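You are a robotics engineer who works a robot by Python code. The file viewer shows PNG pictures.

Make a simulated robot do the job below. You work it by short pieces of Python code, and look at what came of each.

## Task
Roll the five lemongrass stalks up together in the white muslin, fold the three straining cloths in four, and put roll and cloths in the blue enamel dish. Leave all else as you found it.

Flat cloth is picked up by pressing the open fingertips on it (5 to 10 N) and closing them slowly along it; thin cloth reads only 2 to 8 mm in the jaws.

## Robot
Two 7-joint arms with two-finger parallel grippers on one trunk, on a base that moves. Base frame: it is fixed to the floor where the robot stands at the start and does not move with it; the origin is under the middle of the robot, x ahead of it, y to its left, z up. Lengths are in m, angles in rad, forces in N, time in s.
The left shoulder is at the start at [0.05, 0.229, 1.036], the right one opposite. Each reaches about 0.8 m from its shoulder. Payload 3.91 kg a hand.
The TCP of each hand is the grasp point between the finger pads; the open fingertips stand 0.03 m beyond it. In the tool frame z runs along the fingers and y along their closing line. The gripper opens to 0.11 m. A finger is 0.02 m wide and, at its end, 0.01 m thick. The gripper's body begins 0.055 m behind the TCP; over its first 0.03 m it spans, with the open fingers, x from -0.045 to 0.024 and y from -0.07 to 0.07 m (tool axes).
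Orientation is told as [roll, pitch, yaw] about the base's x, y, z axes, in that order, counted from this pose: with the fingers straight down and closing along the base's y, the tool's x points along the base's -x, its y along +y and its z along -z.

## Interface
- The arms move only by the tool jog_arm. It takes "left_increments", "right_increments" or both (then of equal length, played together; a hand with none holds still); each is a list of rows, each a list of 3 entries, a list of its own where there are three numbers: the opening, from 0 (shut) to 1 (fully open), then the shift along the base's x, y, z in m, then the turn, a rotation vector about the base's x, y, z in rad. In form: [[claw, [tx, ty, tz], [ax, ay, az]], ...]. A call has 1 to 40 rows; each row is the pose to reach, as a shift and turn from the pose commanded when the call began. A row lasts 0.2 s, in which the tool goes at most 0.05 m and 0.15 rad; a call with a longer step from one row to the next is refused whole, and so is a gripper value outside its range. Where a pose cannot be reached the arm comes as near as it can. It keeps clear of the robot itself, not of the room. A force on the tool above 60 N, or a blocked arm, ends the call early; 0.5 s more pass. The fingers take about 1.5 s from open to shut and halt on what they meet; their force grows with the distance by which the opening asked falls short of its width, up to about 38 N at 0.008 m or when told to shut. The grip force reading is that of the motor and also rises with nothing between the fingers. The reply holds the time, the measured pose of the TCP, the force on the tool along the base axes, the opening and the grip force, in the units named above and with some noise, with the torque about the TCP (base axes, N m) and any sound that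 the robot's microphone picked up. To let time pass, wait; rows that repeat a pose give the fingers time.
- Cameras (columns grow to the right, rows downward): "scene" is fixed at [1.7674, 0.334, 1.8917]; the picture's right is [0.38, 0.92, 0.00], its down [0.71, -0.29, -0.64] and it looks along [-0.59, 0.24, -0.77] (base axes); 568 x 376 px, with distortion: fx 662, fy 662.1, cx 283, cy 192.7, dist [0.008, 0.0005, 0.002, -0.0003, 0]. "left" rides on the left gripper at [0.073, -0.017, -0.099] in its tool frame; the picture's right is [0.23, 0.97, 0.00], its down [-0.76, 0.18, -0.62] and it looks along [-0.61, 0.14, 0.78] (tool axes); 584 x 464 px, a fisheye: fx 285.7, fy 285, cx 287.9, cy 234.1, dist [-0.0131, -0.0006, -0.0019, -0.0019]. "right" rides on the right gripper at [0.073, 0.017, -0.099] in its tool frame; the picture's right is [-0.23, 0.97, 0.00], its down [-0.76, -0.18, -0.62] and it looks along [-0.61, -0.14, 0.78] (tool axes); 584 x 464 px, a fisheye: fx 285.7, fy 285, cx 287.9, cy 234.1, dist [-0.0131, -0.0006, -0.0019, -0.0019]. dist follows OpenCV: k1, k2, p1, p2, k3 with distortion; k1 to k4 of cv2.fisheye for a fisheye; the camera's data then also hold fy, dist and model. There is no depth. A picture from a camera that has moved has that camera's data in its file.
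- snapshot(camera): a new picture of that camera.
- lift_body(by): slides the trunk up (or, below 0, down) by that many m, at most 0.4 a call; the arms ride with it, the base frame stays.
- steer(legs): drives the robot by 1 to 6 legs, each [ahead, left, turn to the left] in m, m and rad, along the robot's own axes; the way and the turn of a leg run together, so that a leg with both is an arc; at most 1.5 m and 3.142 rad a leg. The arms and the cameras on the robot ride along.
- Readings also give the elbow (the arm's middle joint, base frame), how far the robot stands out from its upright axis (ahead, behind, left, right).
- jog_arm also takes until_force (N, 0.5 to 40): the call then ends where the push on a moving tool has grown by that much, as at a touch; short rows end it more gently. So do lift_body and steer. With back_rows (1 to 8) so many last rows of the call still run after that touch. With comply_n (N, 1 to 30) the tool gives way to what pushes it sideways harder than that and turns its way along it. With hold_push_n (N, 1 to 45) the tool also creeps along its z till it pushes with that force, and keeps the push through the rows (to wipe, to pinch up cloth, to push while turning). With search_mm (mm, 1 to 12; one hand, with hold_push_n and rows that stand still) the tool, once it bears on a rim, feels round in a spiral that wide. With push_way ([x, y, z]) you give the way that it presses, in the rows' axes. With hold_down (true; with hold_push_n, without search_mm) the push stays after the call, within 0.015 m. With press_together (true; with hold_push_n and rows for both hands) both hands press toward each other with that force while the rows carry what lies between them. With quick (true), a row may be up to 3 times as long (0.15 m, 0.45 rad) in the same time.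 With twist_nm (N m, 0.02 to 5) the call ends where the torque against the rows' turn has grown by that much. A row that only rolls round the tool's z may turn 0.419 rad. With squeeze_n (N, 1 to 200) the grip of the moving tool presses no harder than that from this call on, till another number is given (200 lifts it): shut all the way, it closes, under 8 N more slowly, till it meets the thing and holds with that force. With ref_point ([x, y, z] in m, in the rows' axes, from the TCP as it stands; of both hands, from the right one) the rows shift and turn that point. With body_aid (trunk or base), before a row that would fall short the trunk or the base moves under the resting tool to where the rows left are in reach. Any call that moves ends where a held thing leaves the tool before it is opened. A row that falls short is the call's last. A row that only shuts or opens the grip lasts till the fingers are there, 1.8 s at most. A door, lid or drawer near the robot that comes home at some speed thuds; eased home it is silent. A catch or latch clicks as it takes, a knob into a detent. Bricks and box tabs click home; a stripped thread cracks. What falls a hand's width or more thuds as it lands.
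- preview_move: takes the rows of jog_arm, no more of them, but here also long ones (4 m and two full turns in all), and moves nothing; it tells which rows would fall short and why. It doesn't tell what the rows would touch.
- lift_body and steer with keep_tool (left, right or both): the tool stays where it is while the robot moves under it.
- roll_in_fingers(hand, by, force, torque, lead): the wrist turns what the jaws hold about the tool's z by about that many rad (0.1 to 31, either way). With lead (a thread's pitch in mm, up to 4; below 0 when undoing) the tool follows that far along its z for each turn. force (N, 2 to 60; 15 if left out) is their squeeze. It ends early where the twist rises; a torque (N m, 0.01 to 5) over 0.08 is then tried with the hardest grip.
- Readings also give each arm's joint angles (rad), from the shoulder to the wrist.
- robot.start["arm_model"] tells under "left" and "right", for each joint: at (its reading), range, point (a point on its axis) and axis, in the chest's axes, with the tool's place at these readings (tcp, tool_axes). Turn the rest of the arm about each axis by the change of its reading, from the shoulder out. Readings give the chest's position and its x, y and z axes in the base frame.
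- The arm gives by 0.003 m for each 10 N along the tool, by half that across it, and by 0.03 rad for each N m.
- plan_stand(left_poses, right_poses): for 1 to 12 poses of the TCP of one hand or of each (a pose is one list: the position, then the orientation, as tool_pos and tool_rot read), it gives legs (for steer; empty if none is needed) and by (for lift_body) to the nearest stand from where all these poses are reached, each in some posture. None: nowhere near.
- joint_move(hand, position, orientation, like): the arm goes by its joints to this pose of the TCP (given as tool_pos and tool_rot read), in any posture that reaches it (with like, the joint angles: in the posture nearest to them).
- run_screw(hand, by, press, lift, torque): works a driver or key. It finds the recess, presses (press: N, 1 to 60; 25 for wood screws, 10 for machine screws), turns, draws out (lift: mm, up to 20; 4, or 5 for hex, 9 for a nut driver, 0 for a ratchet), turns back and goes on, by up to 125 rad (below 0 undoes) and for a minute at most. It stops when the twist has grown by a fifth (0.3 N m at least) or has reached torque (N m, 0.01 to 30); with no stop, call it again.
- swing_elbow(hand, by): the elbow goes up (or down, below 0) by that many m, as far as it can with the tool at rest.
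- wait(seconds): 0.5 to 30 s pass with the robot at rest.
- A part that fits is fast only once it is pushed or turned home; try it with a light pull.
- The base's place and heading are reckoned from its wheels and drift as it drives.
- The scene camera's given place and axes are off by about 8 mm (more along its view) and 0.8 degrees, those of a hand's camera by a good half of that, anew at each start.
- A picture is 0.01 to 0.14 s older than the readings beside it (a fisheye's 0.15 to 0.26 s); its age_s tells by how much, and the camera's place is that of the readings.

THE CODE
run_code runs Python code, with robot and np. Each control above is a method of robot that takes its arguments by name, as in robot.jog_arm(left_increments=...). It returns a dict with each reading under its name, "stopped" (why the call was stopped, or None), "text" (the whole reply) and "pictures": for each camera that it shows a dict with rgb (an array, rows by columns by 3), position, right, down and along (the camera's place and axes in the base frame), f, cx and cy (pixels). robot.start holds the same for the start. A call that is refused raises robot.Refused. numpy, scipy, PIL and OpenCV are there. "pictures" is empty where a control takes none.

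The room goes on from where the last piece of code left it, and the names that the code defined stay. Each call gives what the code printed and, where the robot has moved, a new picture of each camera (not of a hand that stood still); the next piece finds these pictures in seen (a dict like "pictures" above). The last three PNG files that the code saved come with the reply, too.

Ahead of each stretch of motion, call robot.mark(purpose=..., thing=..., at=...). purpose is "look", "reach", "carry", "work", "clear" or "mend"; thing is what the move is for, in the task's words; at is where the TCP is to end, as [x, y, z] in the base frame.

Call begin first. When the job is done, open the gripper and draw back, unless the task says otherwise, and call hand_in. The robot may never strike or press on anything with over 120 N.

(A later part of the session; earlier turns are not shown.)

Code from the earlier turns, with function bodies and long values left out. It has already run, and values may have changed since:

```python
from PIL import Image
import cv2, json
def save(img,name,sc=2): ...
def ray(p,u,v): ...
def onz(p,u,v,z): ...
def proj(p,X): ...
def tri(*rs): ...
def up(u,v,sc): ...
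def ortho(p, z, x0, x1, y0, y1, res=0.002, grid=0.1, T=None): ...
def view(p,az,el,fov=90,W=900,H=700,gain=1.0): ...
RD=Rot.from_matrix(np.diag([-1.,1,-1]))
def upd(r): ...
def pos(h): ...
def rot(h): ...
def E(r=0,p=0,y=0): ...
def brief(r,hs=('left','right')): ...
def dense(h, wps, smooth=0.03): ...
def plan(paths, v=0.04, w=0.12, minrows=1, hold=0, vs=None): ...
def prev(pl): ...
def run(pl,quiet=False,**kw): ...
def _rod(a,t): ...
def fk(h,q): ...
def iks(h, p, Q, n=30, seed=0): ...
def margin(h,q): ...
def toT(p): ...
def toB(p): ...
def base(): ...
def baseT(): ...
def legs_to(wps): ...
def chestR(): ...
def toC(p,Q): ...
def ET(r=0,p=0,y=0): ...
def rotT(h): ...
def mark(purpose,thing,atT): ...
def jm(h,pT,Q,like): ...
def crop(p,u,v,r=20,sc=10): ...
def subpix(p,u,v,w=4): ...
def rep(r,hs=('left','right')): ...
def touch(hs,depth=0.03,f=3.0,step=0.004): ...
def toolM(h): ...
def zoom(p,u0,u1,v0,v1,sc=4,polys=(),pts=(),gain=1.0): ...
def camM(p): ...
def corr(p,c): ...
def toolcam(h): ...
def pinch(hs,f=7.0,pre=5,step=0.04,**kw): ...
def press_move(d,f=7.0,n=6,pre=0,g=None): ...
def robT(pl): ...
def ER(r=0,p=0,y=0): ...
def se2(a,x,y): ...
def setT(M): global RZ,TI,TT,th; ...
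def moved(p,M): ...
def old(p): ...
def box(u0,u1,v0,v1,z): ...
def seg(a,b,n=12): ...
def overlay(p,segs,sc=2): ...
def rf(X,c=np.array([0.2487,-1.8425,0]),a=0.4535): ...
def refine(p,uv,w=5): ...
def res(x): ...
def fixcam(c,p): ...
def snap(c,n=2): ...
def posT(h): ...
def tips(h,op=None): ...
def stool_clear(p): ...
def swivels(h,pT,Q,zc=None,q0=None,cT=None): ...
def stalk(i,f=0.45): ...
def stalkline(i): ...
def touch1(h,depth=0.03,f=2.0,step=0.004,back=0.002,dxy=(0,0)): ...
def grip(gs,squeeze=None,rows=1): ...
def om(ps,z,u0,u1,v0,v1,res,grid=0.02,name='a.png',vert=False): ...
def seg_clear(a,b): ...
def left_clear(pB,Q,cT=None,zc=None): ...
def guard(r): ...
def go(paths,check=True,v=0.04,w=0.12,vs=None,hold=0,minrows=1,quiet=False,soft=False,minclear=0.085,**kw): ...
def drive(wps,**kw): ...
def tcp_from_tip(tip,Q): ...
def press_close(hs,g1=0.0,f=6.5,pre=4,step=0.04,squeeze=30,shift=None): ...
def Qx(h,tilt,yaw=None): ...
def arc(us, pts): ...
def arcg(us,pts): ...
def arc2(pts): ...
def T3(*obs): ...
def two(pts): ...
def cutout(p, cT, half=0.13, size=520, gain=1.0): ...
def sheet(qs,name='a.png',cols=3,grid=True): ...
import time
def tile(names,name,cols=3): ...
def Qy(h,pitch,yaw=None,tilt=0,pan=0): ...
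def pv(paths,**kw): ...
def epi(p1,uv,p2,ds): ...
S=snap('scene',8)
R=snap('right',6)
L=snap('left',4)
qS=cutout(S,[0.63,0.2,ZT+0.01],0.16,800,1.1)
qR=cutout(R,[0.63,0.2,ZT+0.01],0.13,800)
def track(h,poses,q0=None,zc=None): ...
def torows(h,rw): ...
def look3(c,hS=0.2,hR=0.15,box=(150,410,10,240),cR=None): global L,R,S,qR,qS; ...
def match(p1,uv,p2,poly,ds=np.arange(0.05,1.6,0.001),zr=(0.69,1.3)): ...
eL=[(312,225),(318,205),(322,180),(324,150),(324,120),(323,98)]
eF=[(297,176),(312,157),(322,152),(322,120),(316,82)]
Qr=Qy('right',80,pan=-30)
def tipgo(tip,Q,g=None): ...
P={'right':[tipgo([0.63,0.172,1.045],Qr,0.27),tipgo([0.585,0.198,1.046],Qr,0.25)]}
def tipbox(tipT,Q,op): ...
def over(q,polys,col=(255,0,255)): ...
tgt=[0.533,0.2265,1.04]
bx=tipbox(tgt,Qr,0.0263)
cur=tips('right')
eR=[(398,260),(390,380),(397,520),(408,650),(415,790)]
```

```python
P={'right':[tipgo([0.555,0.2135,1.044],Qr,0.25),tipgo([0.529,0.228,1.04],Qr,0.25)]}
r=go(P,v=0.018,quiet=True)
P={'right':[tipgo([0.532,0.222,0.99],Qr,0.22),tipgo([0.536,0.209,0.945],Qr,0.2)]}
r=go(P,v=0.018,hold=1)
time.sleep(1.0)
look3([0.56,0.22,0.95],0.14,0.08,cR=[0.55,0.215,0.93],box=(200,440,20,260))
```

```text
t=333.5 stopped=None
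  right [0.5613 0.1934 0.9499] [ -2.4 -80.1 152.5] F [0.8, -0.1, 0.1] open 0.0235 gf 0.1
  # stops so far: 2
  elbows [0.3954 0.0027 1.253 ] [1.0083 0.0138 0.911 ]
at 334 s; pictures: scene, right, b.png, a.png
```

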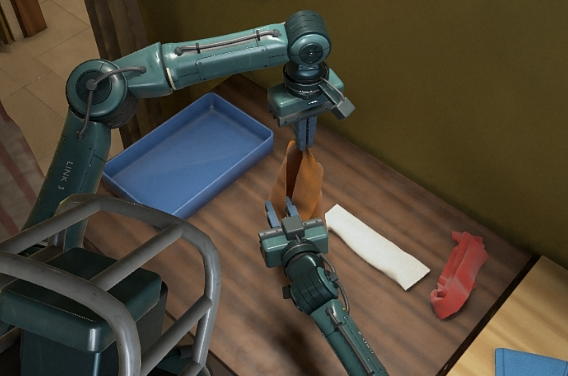

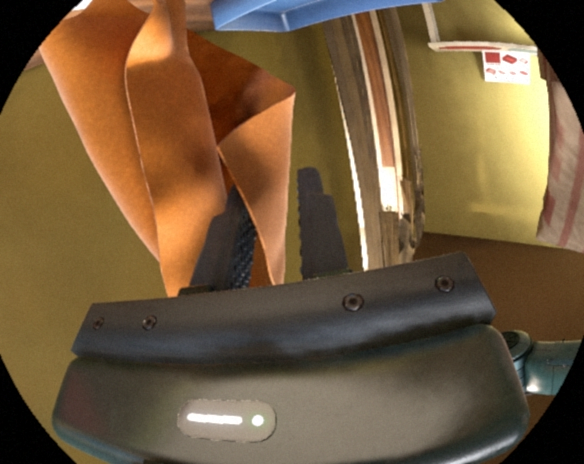

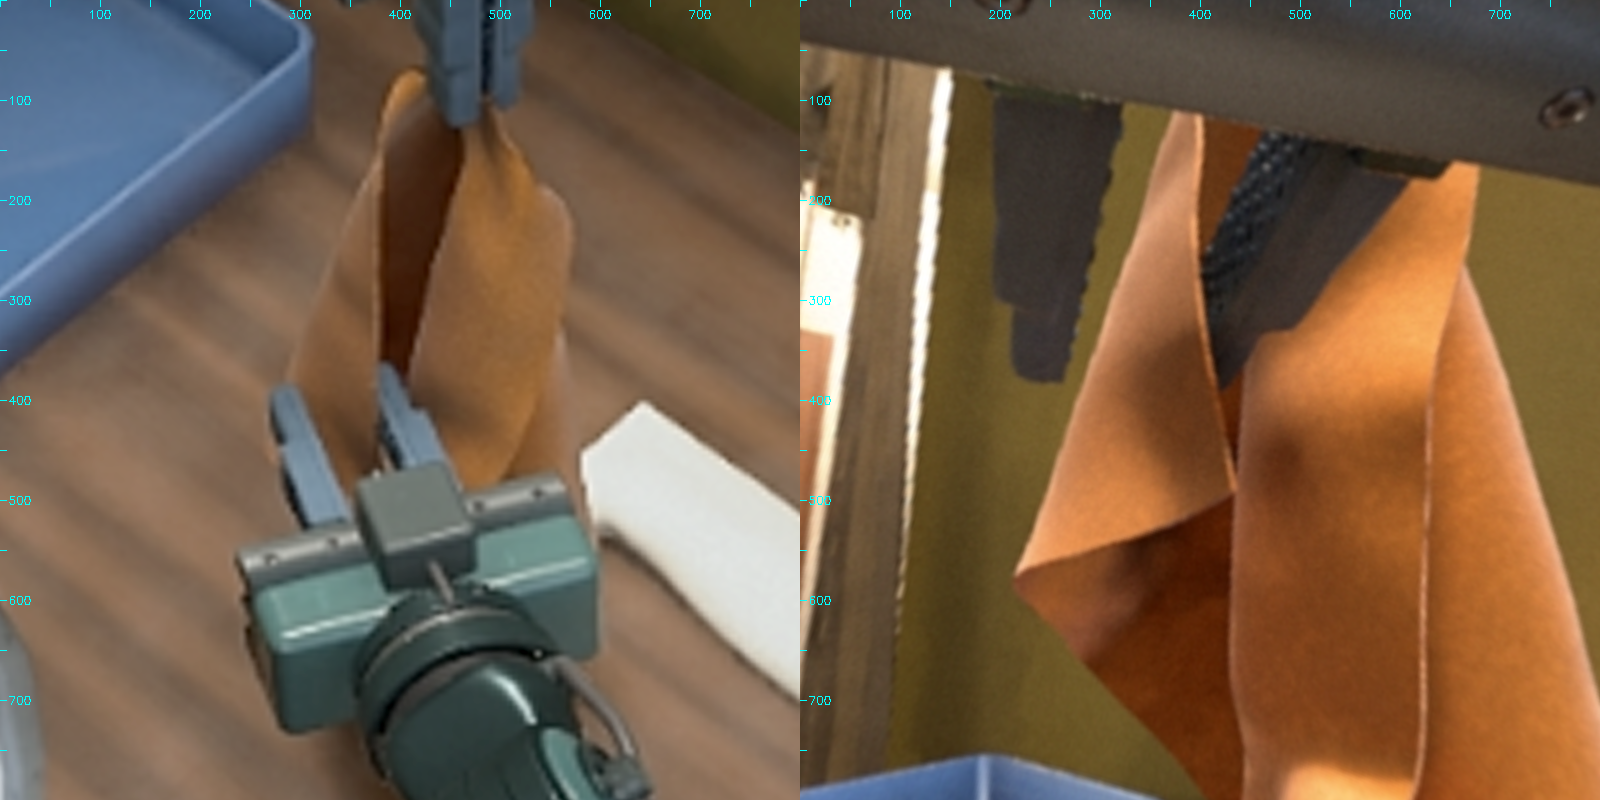

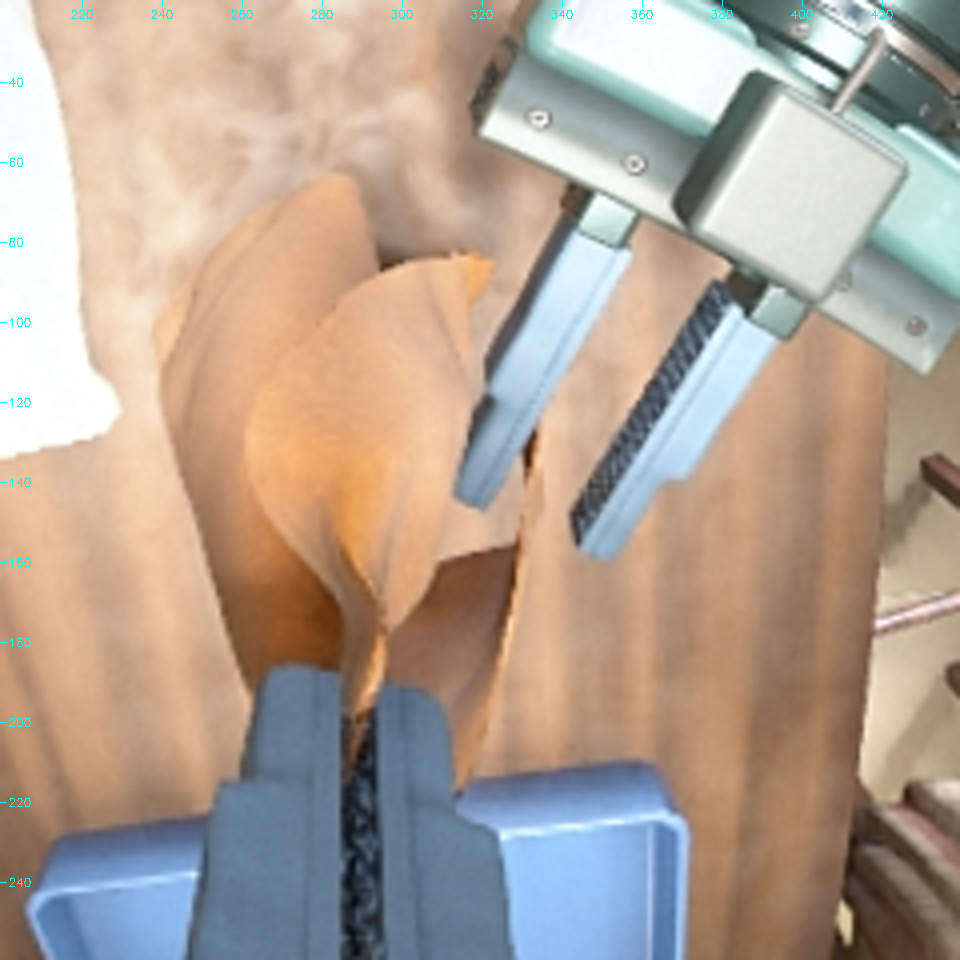

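```python
P={'right':[tipgo([0.540,0.201,0.918],Qr,0.13)]}
r=go(P,v=0.01,hold=1)
look3([0.56,0.22,0.93],0.14,0.06,cR=[0.55,0.205,0.915],box=(200,440,20,260))
```

```text
t=334.9 stopped=None
  right [0.5654 0.187  0.9229] [  0.4 -80.2 149.3] F [0.8, -0.1, 0.0] open 0.0143 gf 0.1
  # stops so far: 2
  elbows [0.3948 0.002  1.2529] [ 1.0112 -0.0013  0.892 ]
at 335 s; pictures: scene, right, b.png, a.png
```

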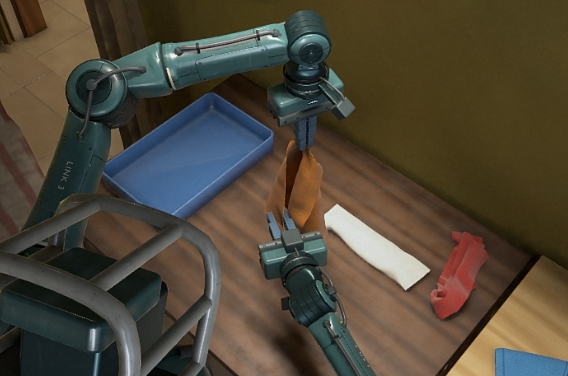

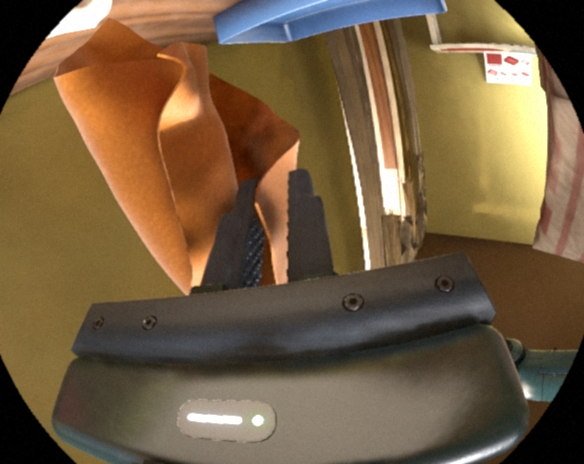

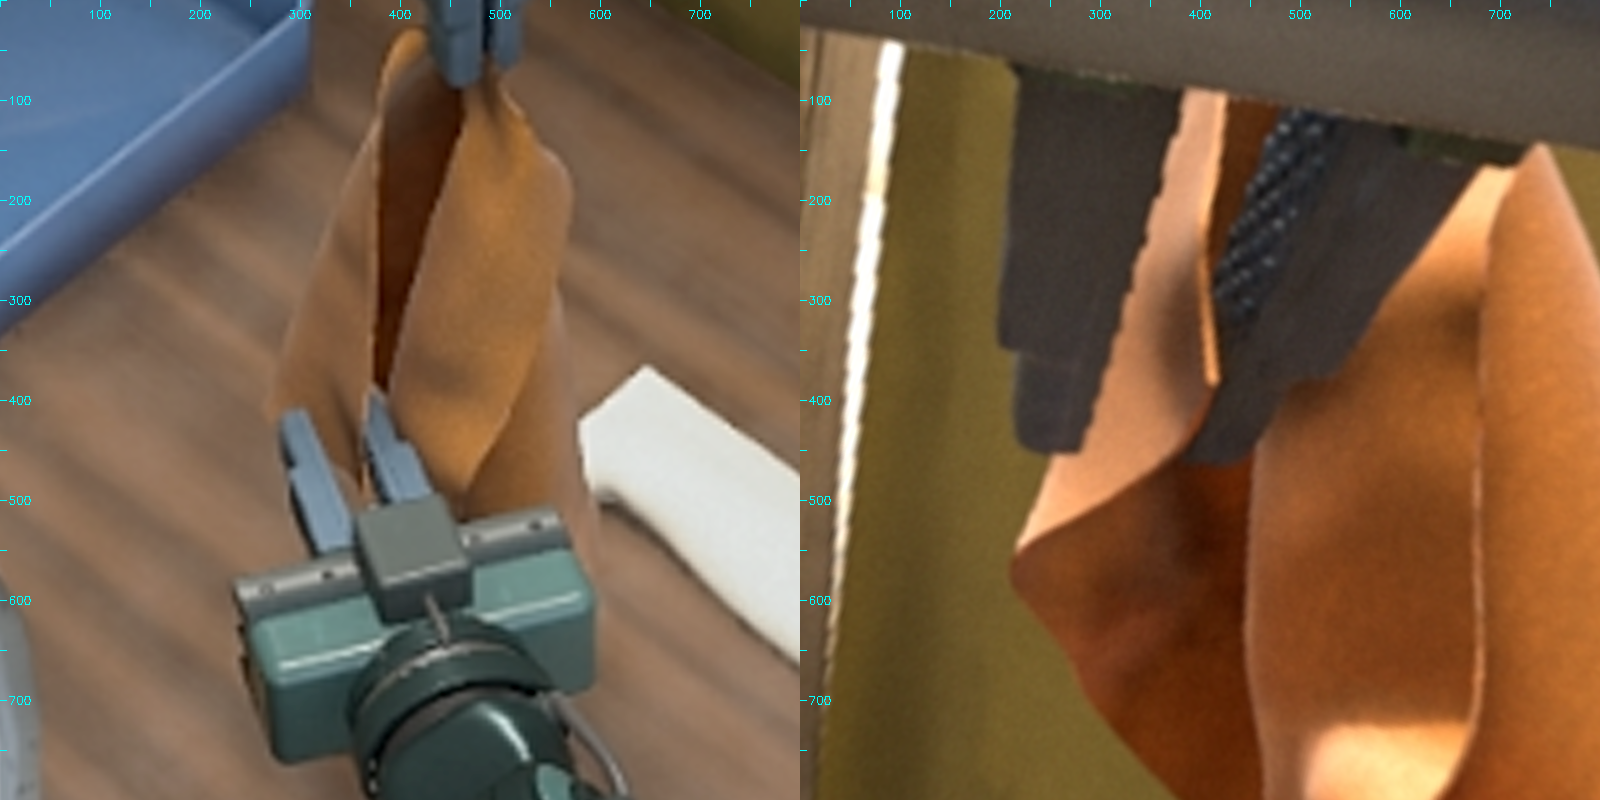

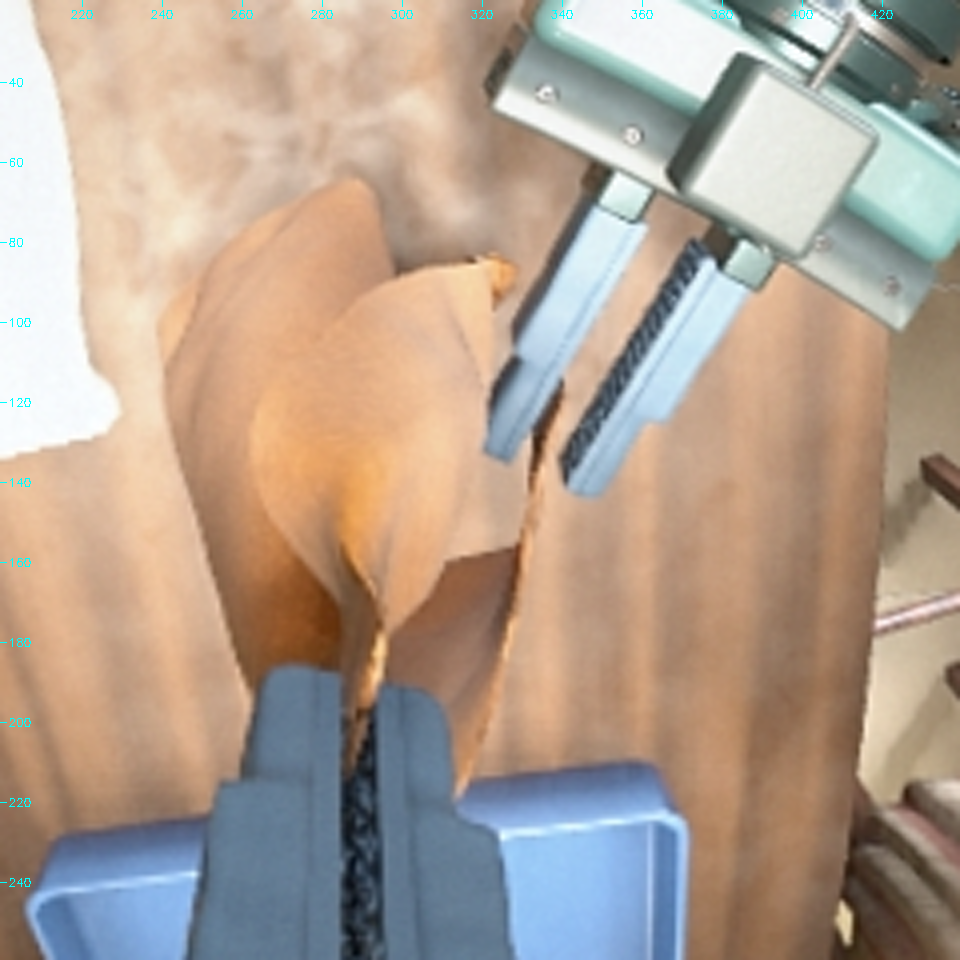

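```python
r=grip({'right':0.0},squeeze=40)
q=track('right',[([0.62,0.22,1.0],Qy('right',40,pan=-20),'mid'),([0.70,0.27,1.11],Qx('right',0),'v')]+[([0.72,0.27,1.11],Qx('right',0,y),y) for y in (220,260,300,340,380)])
for spot in ([0.66,0.25],[0.68,0.27],[0.72,0.25]):
    for ph in (10,30,50):
        Q=Qy('left',-80,pan=ph)
        print(spot,ph,[round(left_clear(toB(tcp_from_tip([spot[0]-d*np.cos(np.radians(ph)),spot[1]-d*np.sin(np.radians(ph)),z],Q)),Q),3) for z in (1.0,0.86) for d in (0,0.08)])
```

```text
t=335.9 stopped=None
  right [0.5657 0.1865 0.9232] [  0.4 -80.1 149.3] F [0.6, 0.1, -0.1] open 0.002 gf 37.6
  # stops so far: 2
mid [ 1.29  0.13 -1.02  1.51  1.22 -1.34 -0.  ] err 0.0 elbow [0.99 0.06 1.01]
v [ 1.85 -0.25 -1.08  0.44  1.3  -1.99 -0.86] err 0.0 elbow [0.87 0.05 1.18]
220 [ 1.83 -0.15 -1.12  0.59  1.36 -2.01 -1.51] err 0.0 elbow [0.9  0.06 1.18]
260 [ 1.83 -0.15 -1.14  0.59  1.38 -2.   -2.21] err 0.0 elbow [0.9  0.06 1.18]
300 [ 1.84 -0.15 -1.15  0.59  1.4  -2.   -2.91] err 0.0 elbow [0.9  0.06 1.18]
340 [ 1.76  0.09 -1.2   1.23  1.57 -1.94 -3.  ] err 9.3 elbow [0.97 0.07 1.16]
380 [ 1.68  0.13 -1.09  1.66  1.62 -2.01 -3.  ] err 22.9 elbow [0.99 0.07 1.13]
[0.66, 0.25] 10 [np.float64(0.101), np.float64(0.059), np.float64(0.122), np.float64(0.081)]
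[0.66, 0.25] 30 [np.float64(0.07), np.float64(0.017), np.float64(0.088), np.float64(0.035)]
[0.66, 0.25] 50 [np.float64(0.075), np.float64(0.015), np.float64(0.089), np.float64(0.031)]
[0.68, 0.27] 10 [np.float64(0.128), np.float64(0.079), np.float64(0.149), np.float64(0.103)]
[0.68, 0.27] 30 [np.float64(0.094), np.float64(0.035), np.float64(0.112), np.float64(0.053)]
[0.68, 0.27] 50 [np.float64(0.101), np.float64(0.036), np.float64(0.112), np.float64(0.051)]
[0.72, 0.25] 10 [np.float64(0.138), np.float64(0.081), np.float64(0.155), np.float64(0.102)]
[0.72, 0.25] 30 [np.float64(0.113), np.float64(0.045), np.float64(0.125), np.float64(0.062)]
[0.72, 0.25] 50 [np.float64(0.131), np.float64(0.06), np.float64(0.132), np.float64(0.069)]
at 336 s; pictures: scene, right
```

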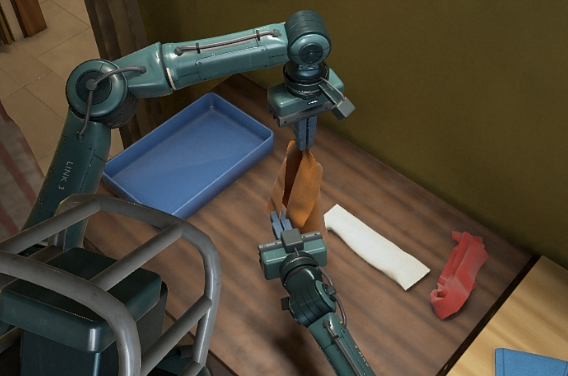

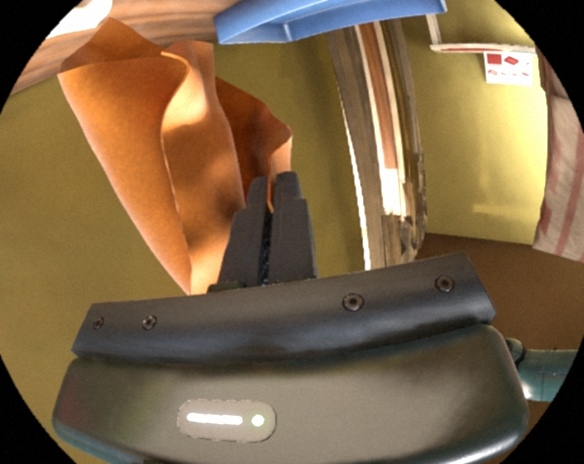

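```python
mark('work','straining cloth (orange): hand it over by the corner',[0.76,0.24,1.09])
P={'left':[([0.475,0.27,1.075],Qx('left',0,160),0)],'right':[([0.62,0.21,1.015],Qy('right',48,pan=-18),0)]}
pv(P)
P2={'left':[([0.47,0.27,1.085],Qx('left',0,150),0.3),([0.49,0.27,1.07],Qx('left',0,95),0.3),([0.54,0.26,1.02],Qy('left',-25,45),0.3),([0.60,0.245,0.93],Qy('left',-70,0),0.3)],
    'right':[([0.63,0.21,1.025],Qy('right',42,pan=-16),0),([0.73,0.235,1.085],Qy('right',8,pan=-3),0),([0.76,0.24,1.09],Qx('right',0),0),([0.76,0.24,1.09],Qx('right',0),0)]}
r=go(P,v=0.03)
r=grip({'left':0.25})
pv(P2,w=0.14)
r=go(P2,v=0.035,w=0.14,hold=1)
time.sleep(2.0)
def look3L(c,hS=0.2,hL=0.15,box=(170,430,10,240),cL=None):
    global L,R,S,qS,qL
    L=snap('left',2); R=snap('right',2); S=snap('scene',3)
    qS=cutout(S,c,hS,800,1.2); qL=cutout(L,c if cL is None else cL,hL,800)
    sheet([qS,qL],'b.png',2)
    Image.fromarray(zoom(R,*box,4,gain=1.1)).save('a.png')
look3L([0.76,0.24,0.9],0.2,0.2)
```

```text
6 rows; clear 0.18473158974386383 | every row is in reach
t=338.0 stopped=None
  left [0.4751 0.2698 1.0754] [  0.1  -0.2 160.4] F [0.6, -0.1, -0.6] open 0.0028 gf 37.9
  right [0.6197 0.2097 1.0153] [  0.  -48.  161.6] F [-0.2, 0.1, -0.2] open 0.002 gf 37.6
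  # stops so far: 2
  elbows [ 0.356  -0.0039  1.2269] [1.0377 0.0664 1.0862]
t=339.1 stopped=None
  left [0.4752 0.2699 1.0755] [  0.1  -0.2 160.4] F [-0.1, -0.4, -0.4] open 0.0277 gf 0.1
  # stops so far: 2
24 rows; clear 0.10829468074870657 | every row is in reach
t=345.4 stopped=None
  left [0.5997 0.2446 0.9294] [  1.3 -70.1  -0.9] F [0.3, -0.4, 0.0] open 0.0328 gf 0.0
  right [0.7601 0.2399 1.0899] [ -0.2  -0.2 179.9] F [0.0, -0.5, -0.1] open 0.002 gf 38.0
  # stops so far: 2
  elbows [ 0.2914 -0.0273  1.0151] [0.9907 0.0563 1.194 ]
at 348 s; pictures: scene, right, left, b.png, a.png
```

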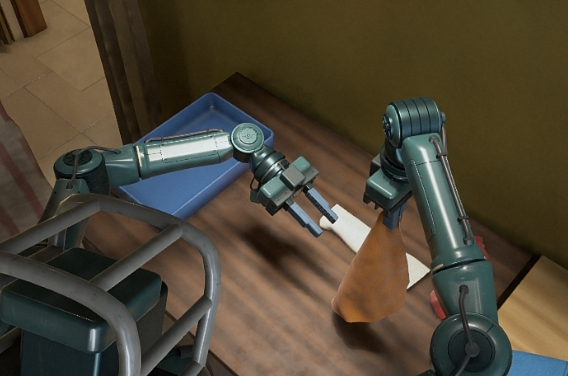

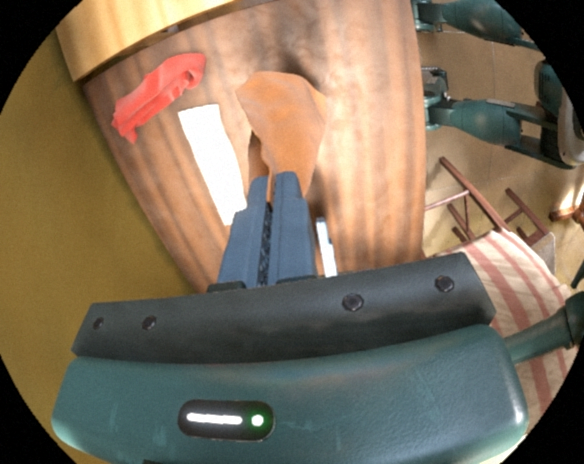

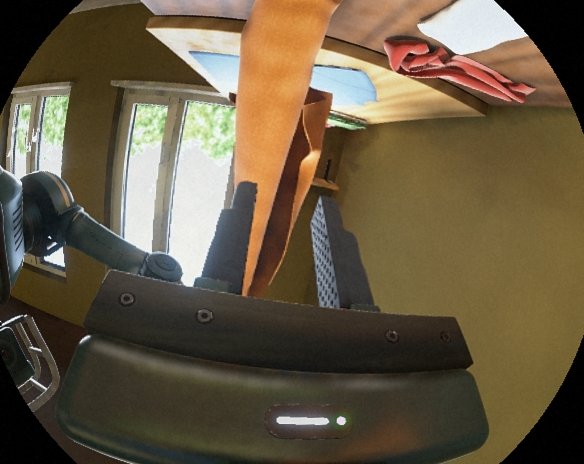

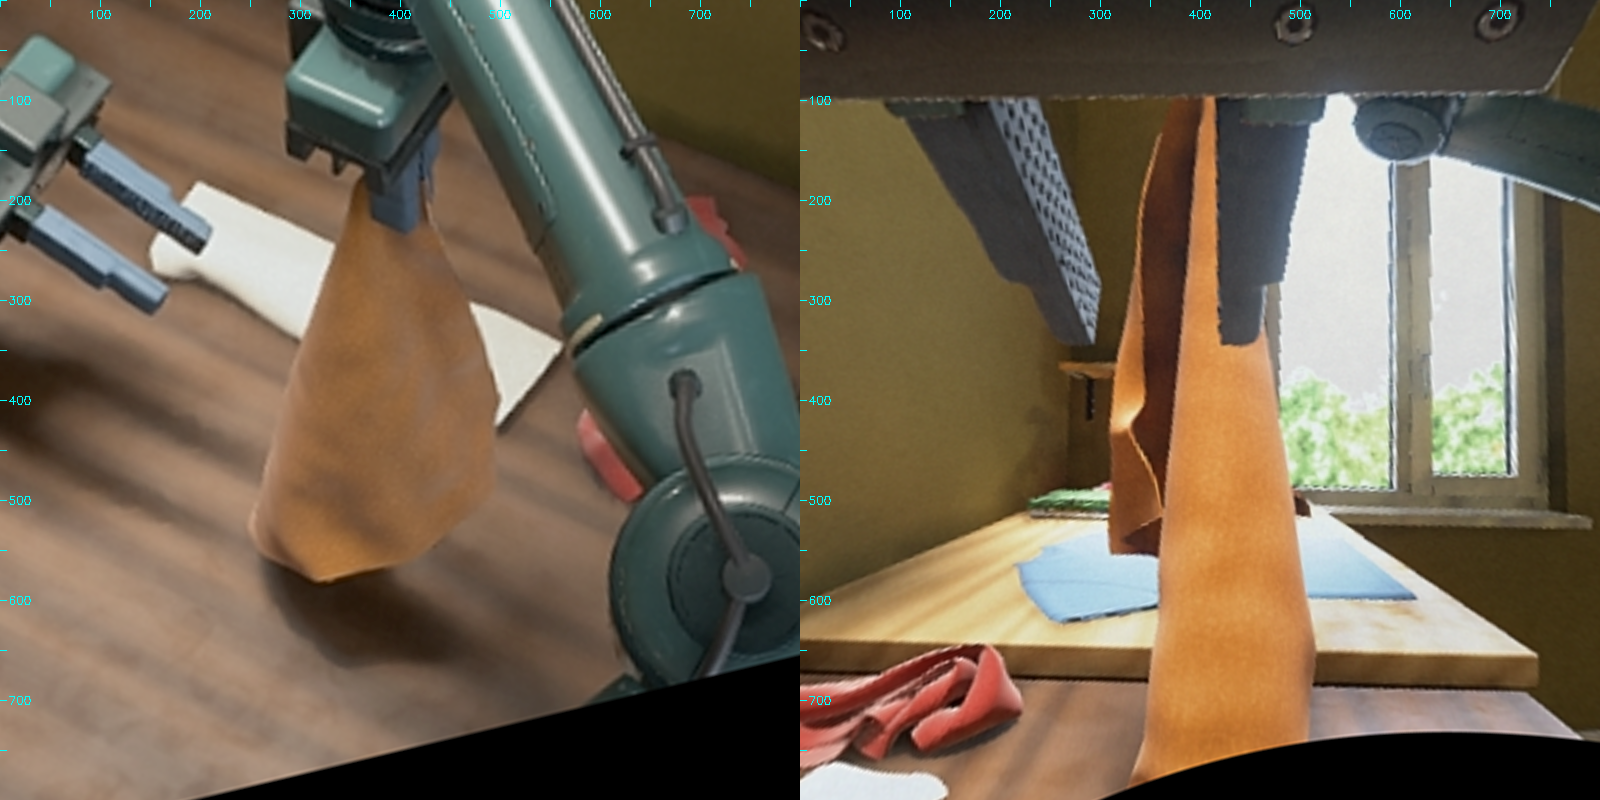

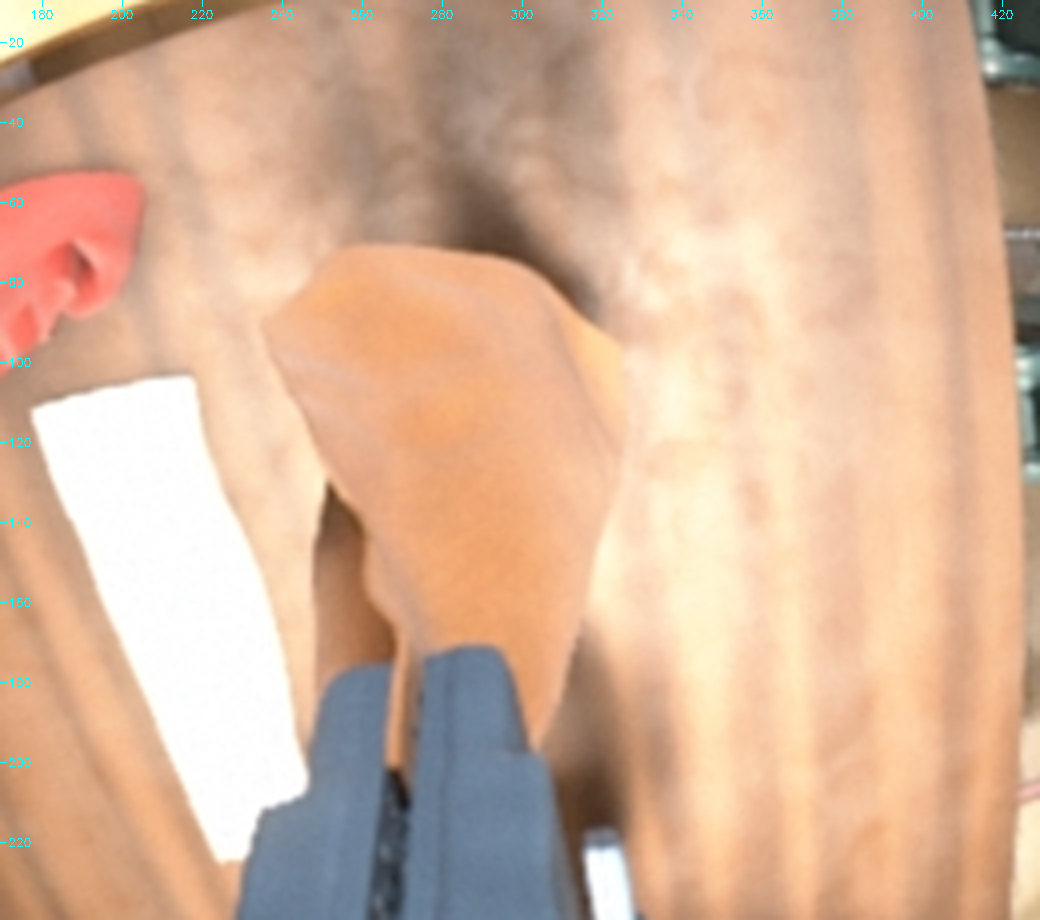

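```python
P={'right':[([0.75,0.20,1.09],Qx('right',0,245),0),([0.74,0.16,1.09],Qx('right',0,310),0)],
   'left':[([0.595,0.24,0.93],Qy('left',-72,pan=-15),0.3),([0.60,0.235,0.93],Qy('left',-75,pan=-32),0.28)]}
pv(P,w=0.14)
mark('reach','straining cloth (orange): other corner of the held edge',[0.68,0.17,0.85])
r=go(P,w=0.14,hold=1)
time.sleep(2.5)
look3L([0.74,0.16,0.9],0.2,0.15,cL=[0.74,0.16,0.92])
```

```text
18 rows; clear 0.12005239828292343 | every row is in reach
t=351.8 stopped=None
  right [0.7403 0.16   1.0904] [  0.3   0.5 -49.8] F [0.5, 0.1, 0.0] open 0.002 gf 38.2
  left [0.6005 0.2349 0.9304] [ -0.9 -74.7 -31.6] F [0.6, -0.7, -0.2] open 0.0297 gf 0.0
  # stops so far: 2
  elbows [0.3917 0.0393 1.009 ] [1.0151 0.0508 1.1991]
at 353 s; pictures: scene, right, left, b.png, a.png
```

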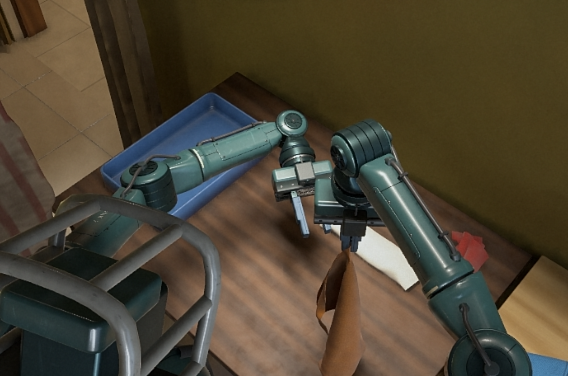

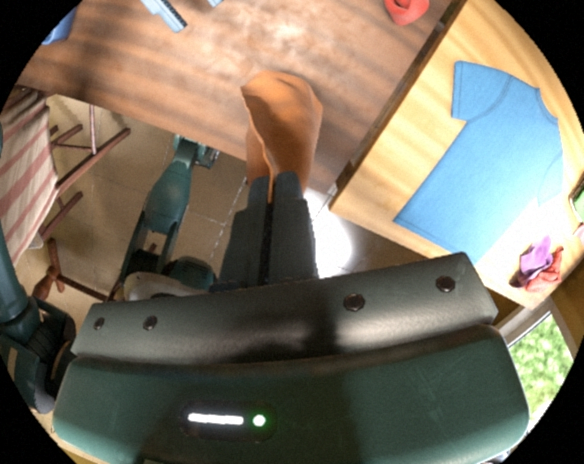

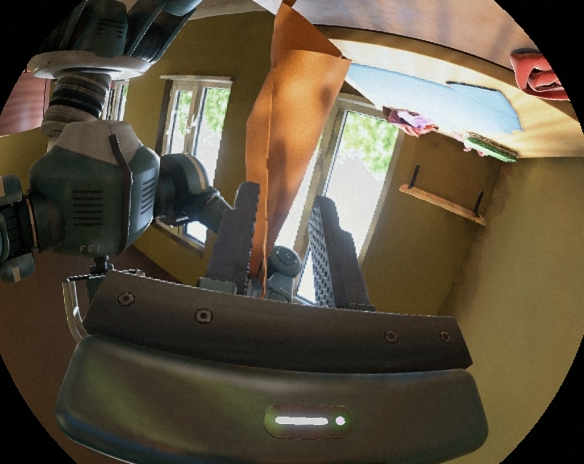

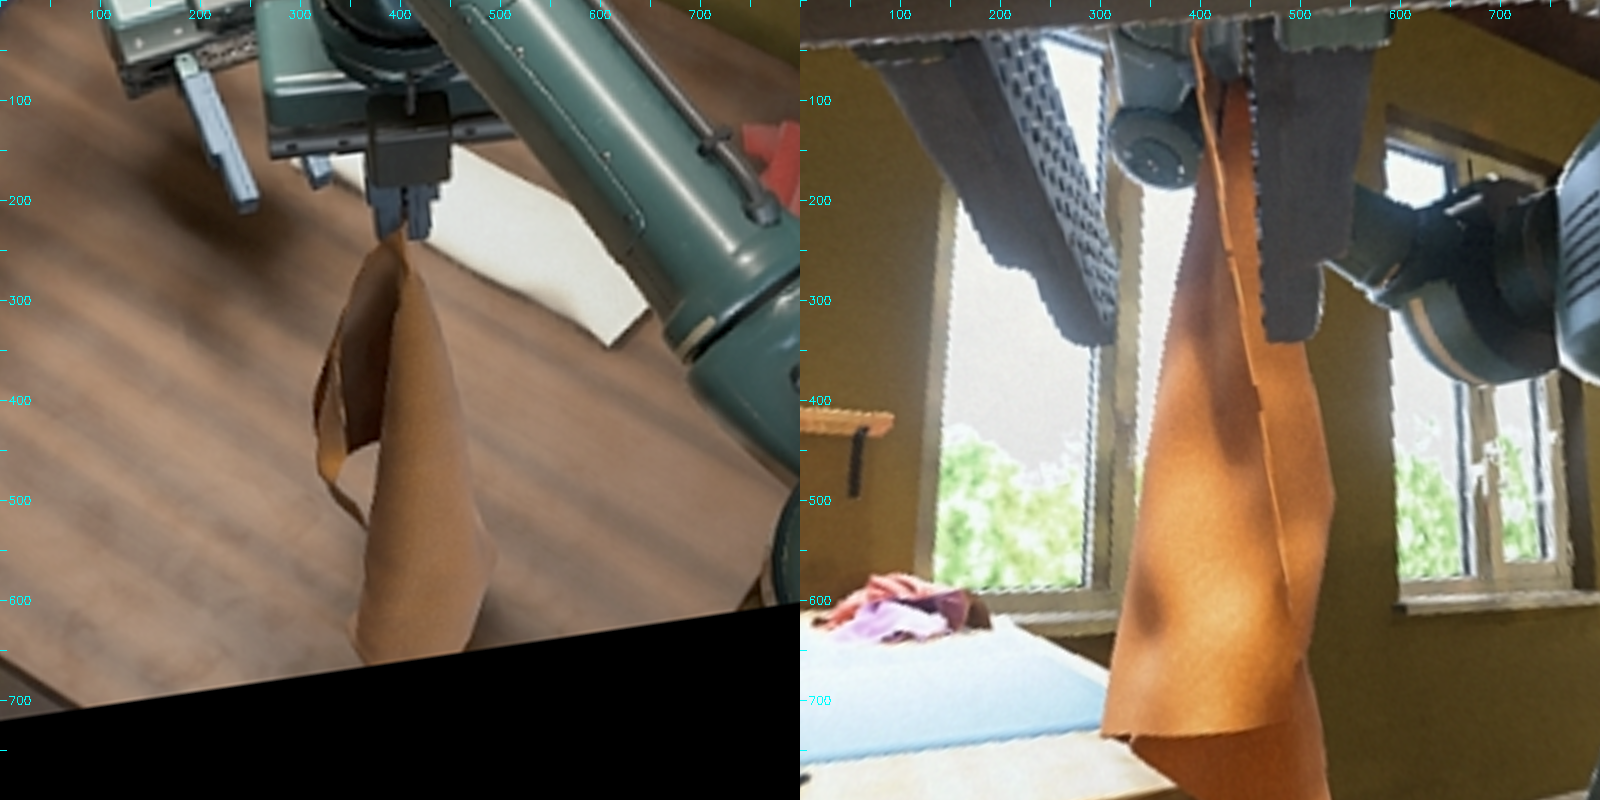

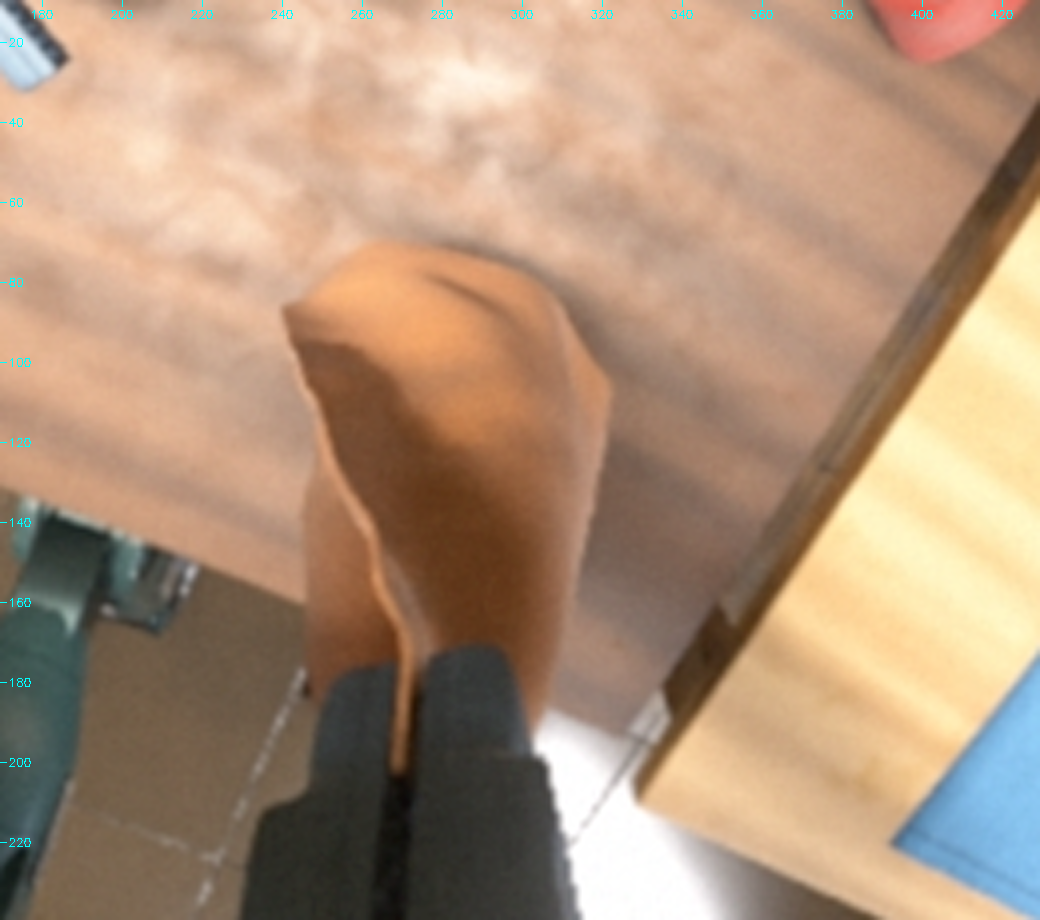

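```python
L=snap('left',8); R=snap('right',6); S=snap('scene',8)
qL=cutout(L,[0.73,0.15,0.86],0.13,1000,0.9)
Image.fromarray(zoom(L,210,380,0,310,4,gain=1.0)).save('a.png')
qS=cutout(S,[0.74,0.15,0.92],0.14,1000,1.3)
sheet([qS,qL],'b.png',2)
print(toT(L['position']),toT(R['position']))
```

```text
[0.4919 0.284  0.8783] [0.7104 0.228  1.1876]
at 353 s; pictures: a.png, b.png
```

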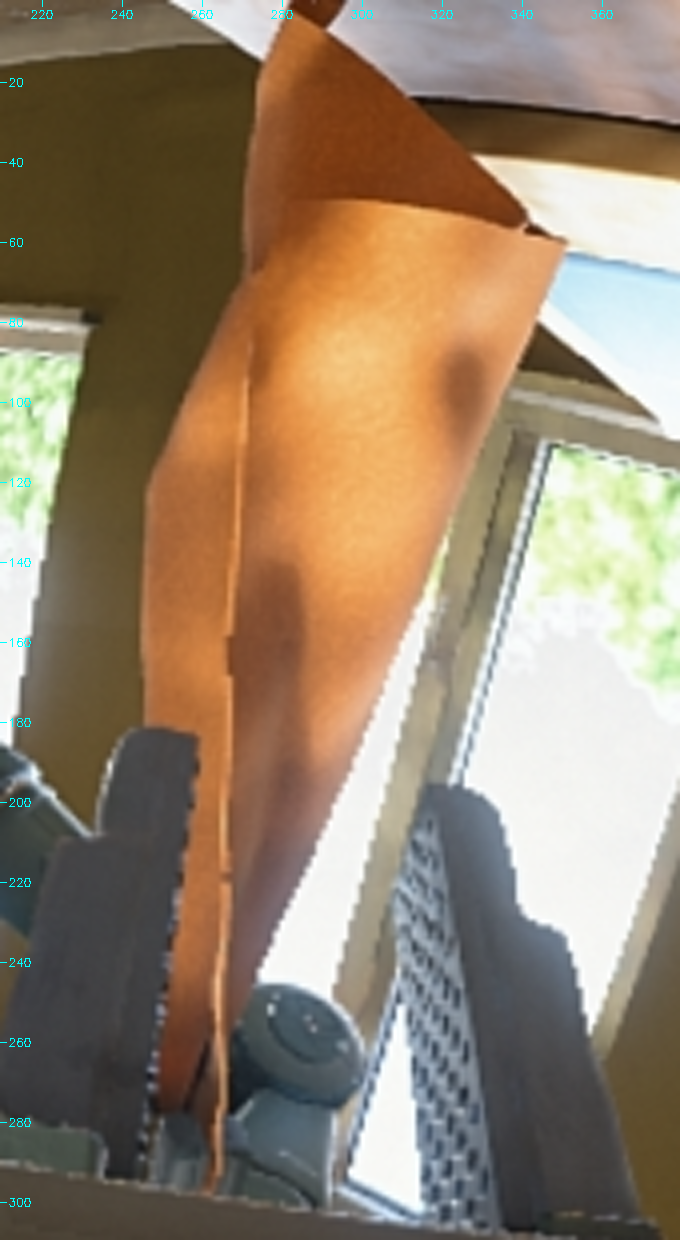

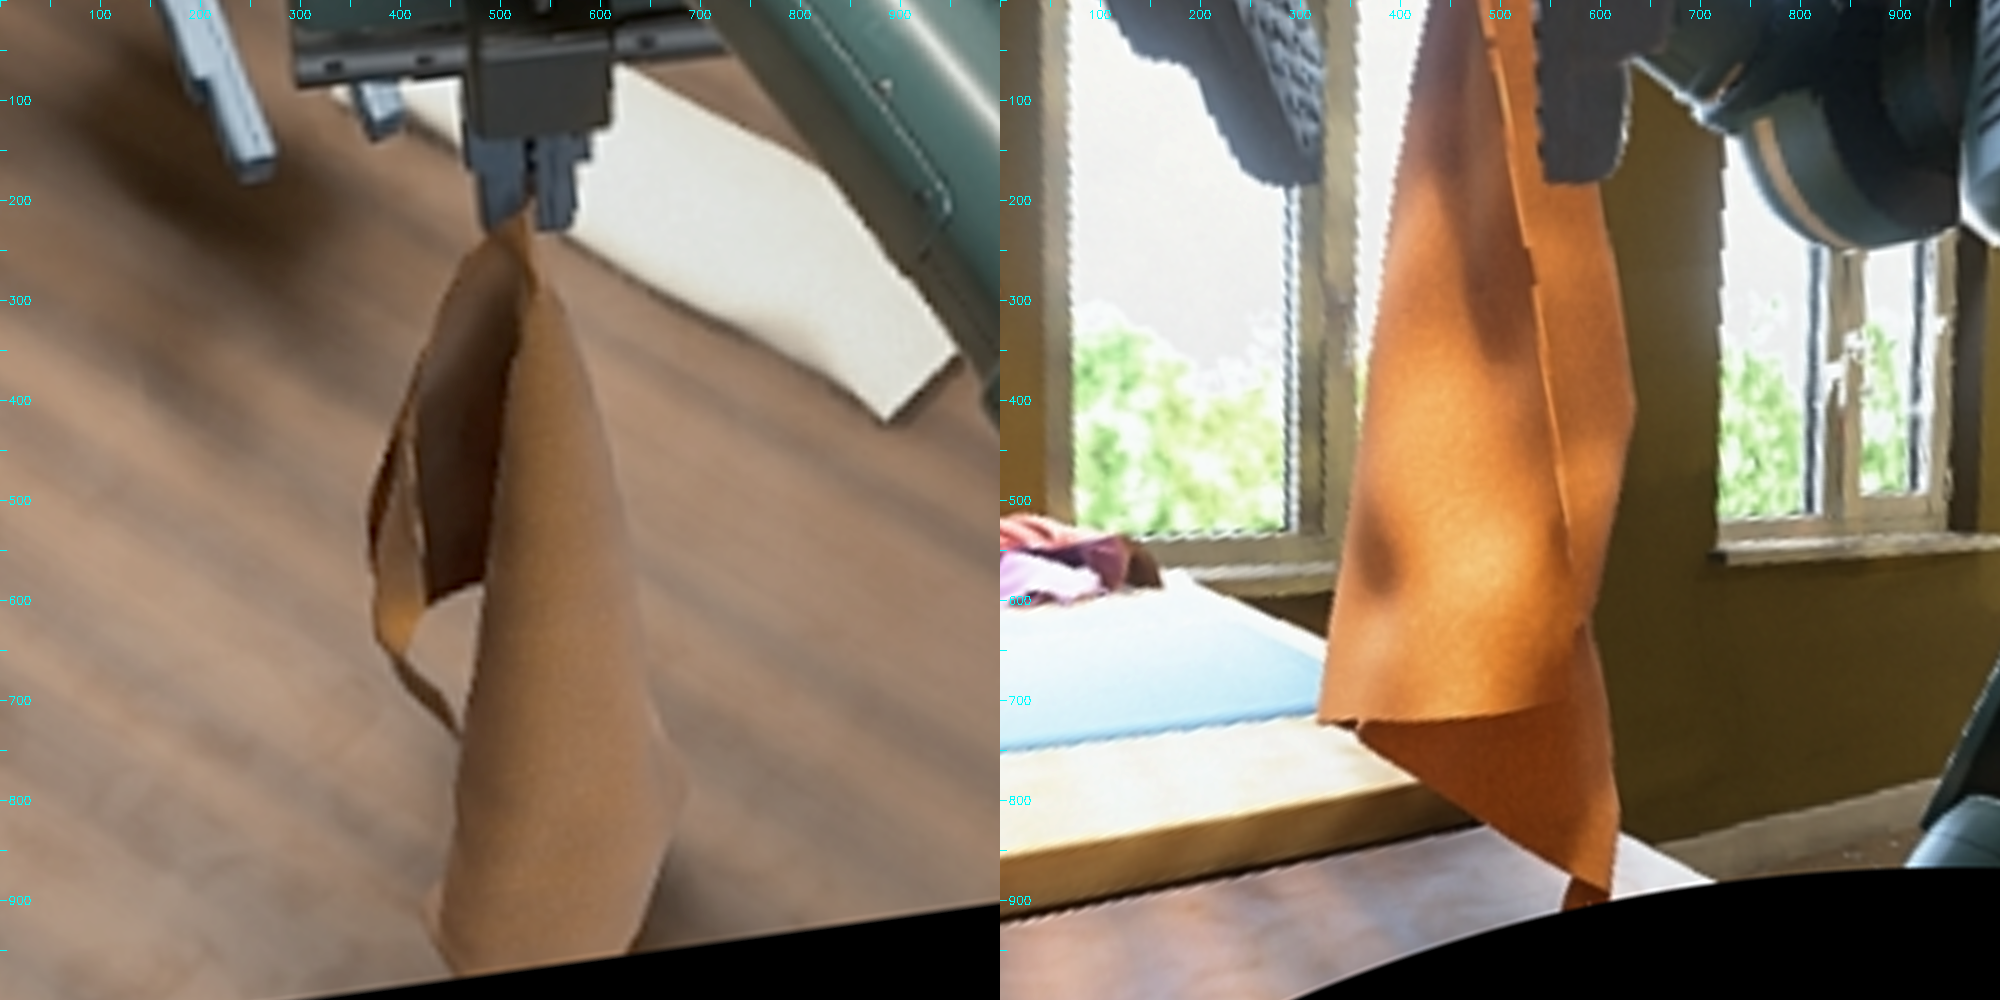

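```python
print('kink',T3((R,246,185),(qL,635,410)))
eS=[(522,290),(505,420),(490,560),(472,700),(455,800),(440,900),(425,915),(455,975)]
eR=[(250,120),(246,135),(246,185),(252,200)]
for uv in [(575,100),(600,200),(620,300),(635,410),(615,520),(590,620),(608,720),(620,820),(612,890)]: print(uv,match(qL,uv,qS,eS),np.round(proj(R,toB(match(qL,uv,qS,eS)[0]))))
print('BC');
eS2=[(500,230),(420,380),(368,520),(385,650),(465,740)]
for uv in [(490,50),(520,200),(550,400),(572,560)]: print(uv,match(qL,uv,qS,eS2),np.round(proj(R,toB(match(qL,uv,qS,eS2)[0]))))
```

```text
kink (array([0.7491, 0.0751, 0.8898]), array([0.0151, 0.0151]))
(575, 100) (array([0.7708, 0.1004, 0.9799]), array([488., 572.]), 0.6) [282. 212.]
(600, 200) (array([0.7757, 0.0874, 0.9518]), array([476., 669.]), 0.6) [281. 208.]
(620, 300) (array([0.7785, 0.0772, 0.9209]), array([462., 758.]), 0.6) [280. 200.]
(635, 410) (array([0.7783, 0.0709, 0.8848]), array([450., 834.]), 0.5) [278. 189.]
(615, 520) (array([0.7665, 0.0873, 0.8494]), array([451., 827.]), 0.6) [276. 162.]
(590, 620) (array([0.7552, 0.1043, 0.8204]), array([454., 808.]), 0.8) [275. 140.]
(608, 720) (array([0.756 , 0.0968, 0.7882]), array([443., 878.]), 0.9) [274. 137.]
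(620, 820) (array([0.7546, 0.093 , 0.7562]), array([433., 930.]), 0.3) [273. 132.]
(612, 890) (array([0.7474, 0.1011, 0.7382]), array([430., 924.]), 0.5) [272. 123.]
BC
(490, 50) (array([0.7135, 0.162 , 0.9669]), array([446., 332.]), 0.9) [252. 119.]
(520, 200) (array([0.7044, 0.1591, 0.931 ]), array([415., 394.]), 0.8) [247. 107.]
(550, 400) (array([0.6952, 0.1566, 0.885 ]), array([387., 470.]), 1.5) [243.  96.]
(572, 560) (array([0.6893, 0.1543, 0.849 ]), array([369., 531.]), 0.4) [242.  90.]
at 353 s; pictures: none, as the robot has not moved
```

```python
for x in epi(R,(246,185),qL,np.arange(0.2,0.5,0.04)): print(x,np.round(proj(qS,toB(x[0]))))
print()
for x in epi(R,(246,135),qL,np.arange(0.2,0.5,0.04)): print(x,np.round(proj(qS,toB(x[0]))))
print('C',T3((R,240,87),(qS,378,630)), [ (x,np.round(proj(R,toB(x[0])))) for x in epi(qL,(580,700),qS,np.arange(0.22,0.32,0.02))])
```

```text
(array([0.728, 0.131, 1.014]), array([569., -98.])) [420. 340.]
(array([0.732, 0.111, 0.979]), array([621.,  58.])) [391. 472.]
(array([0.736, 0.091, 0.944]), array([669., 198.])) [362. 600.]
(array([0.739, 0.072, 0.91 ]), array([711., 325.])) [334. 717.]
(array([0.743, 0.052, 0.875]), array([750., 440.])) [308. 835.]
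(array([0.746, 0.033, 0.84 ]), array([786., 545.])) [282. 945.]
(array([0.75 , 0.013, 0.806]), array([818., 642.])) [ 257. 1054.]
(array([ 0.753, -0.006,  0.771]), array([848., 731.])) [ 233. 1157.]

(array([0.714, 0.159, 1.   ]), array([500., -92.])) [439. 272.]
(array([0.715, 0.145, 0.962]), array([548.,  83.])) [414. 388.]
(array([0.715, 0.132, 0.925]), array([592., 245.])) [390. 492.]
(array([0.716, 0.118, 0.887]), array([633., 395.])) [367. 598.]
(array([0.717, 0.104, 0.85 ]), array([672., 535.])) [345. 697.]
(array([0.717, 0.09 , 0.812]), array([707., 666.])) [322. 792.]
(array([0.718, 0.077, 0.775]), array([741., 788.])) [304. 880.]
(array([0.719, 0.063, 0.737]), array([772., 903.])) [285. 969.]
C (array([0.6871, 0.1489, 0.7977]), array([0.0065, 0.0065])) [((array([0.669, 0.166, 0.823]), array([339., 516.])), array([235.,  73.])), ((array([0.685, 0.155, 0.818]), array([362., 575.])), array([243.,  85.])), ((array([0.701, 0.144, 0.813]), array([384., 634.])), array([251.,  96.])), ((array([0.717, 0.133, 0.808]), array([407., 694.])), array([259., 107.])), ((array([0.733, 0.123, 0.803]), array([430., 754.])), array([267., 118.]))]
at 353 s; pictures: none, as the robot has not moved
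```

```python
P={'right':[([0.745,0.20,1.095],Qx('right',0,270),0)],
   'left':[([0.605,0.20,0.92],Qy('left',-72,pan=-3),0.3)]}
pv(P,w=0.12)
Lold,Rold,Sold=L,R,S
r=go(P,w=0.11,hold=1)
time.sleep(2.5)
look3L([0.745,0.20,0.9],0.17,0.15,cL=[0.745,0.2,0.89])
```

```text
7 rows; clear 0.09350664182062504 | every row is in reach
t=355.0 stopped=None
  right [0.7445 0.1997 1.0953] [ -0.1  -0.1 -90.1] F [0.1, -0.2, -0.3] open 0.002 gf 38.8
  left [0.6046 0.2006 0.9201] [ -0.2 -72.   -2.9] F [0.5, -0.6, -0.1] open 0.0328 gf 0.0
  # stops so far: 2
  elbows [ 0.2798 -0.0541  0.9853] [1.0002 0.0486 1.2109]
at 357 s; pictures: scene, right, left, b.png, a.png
```

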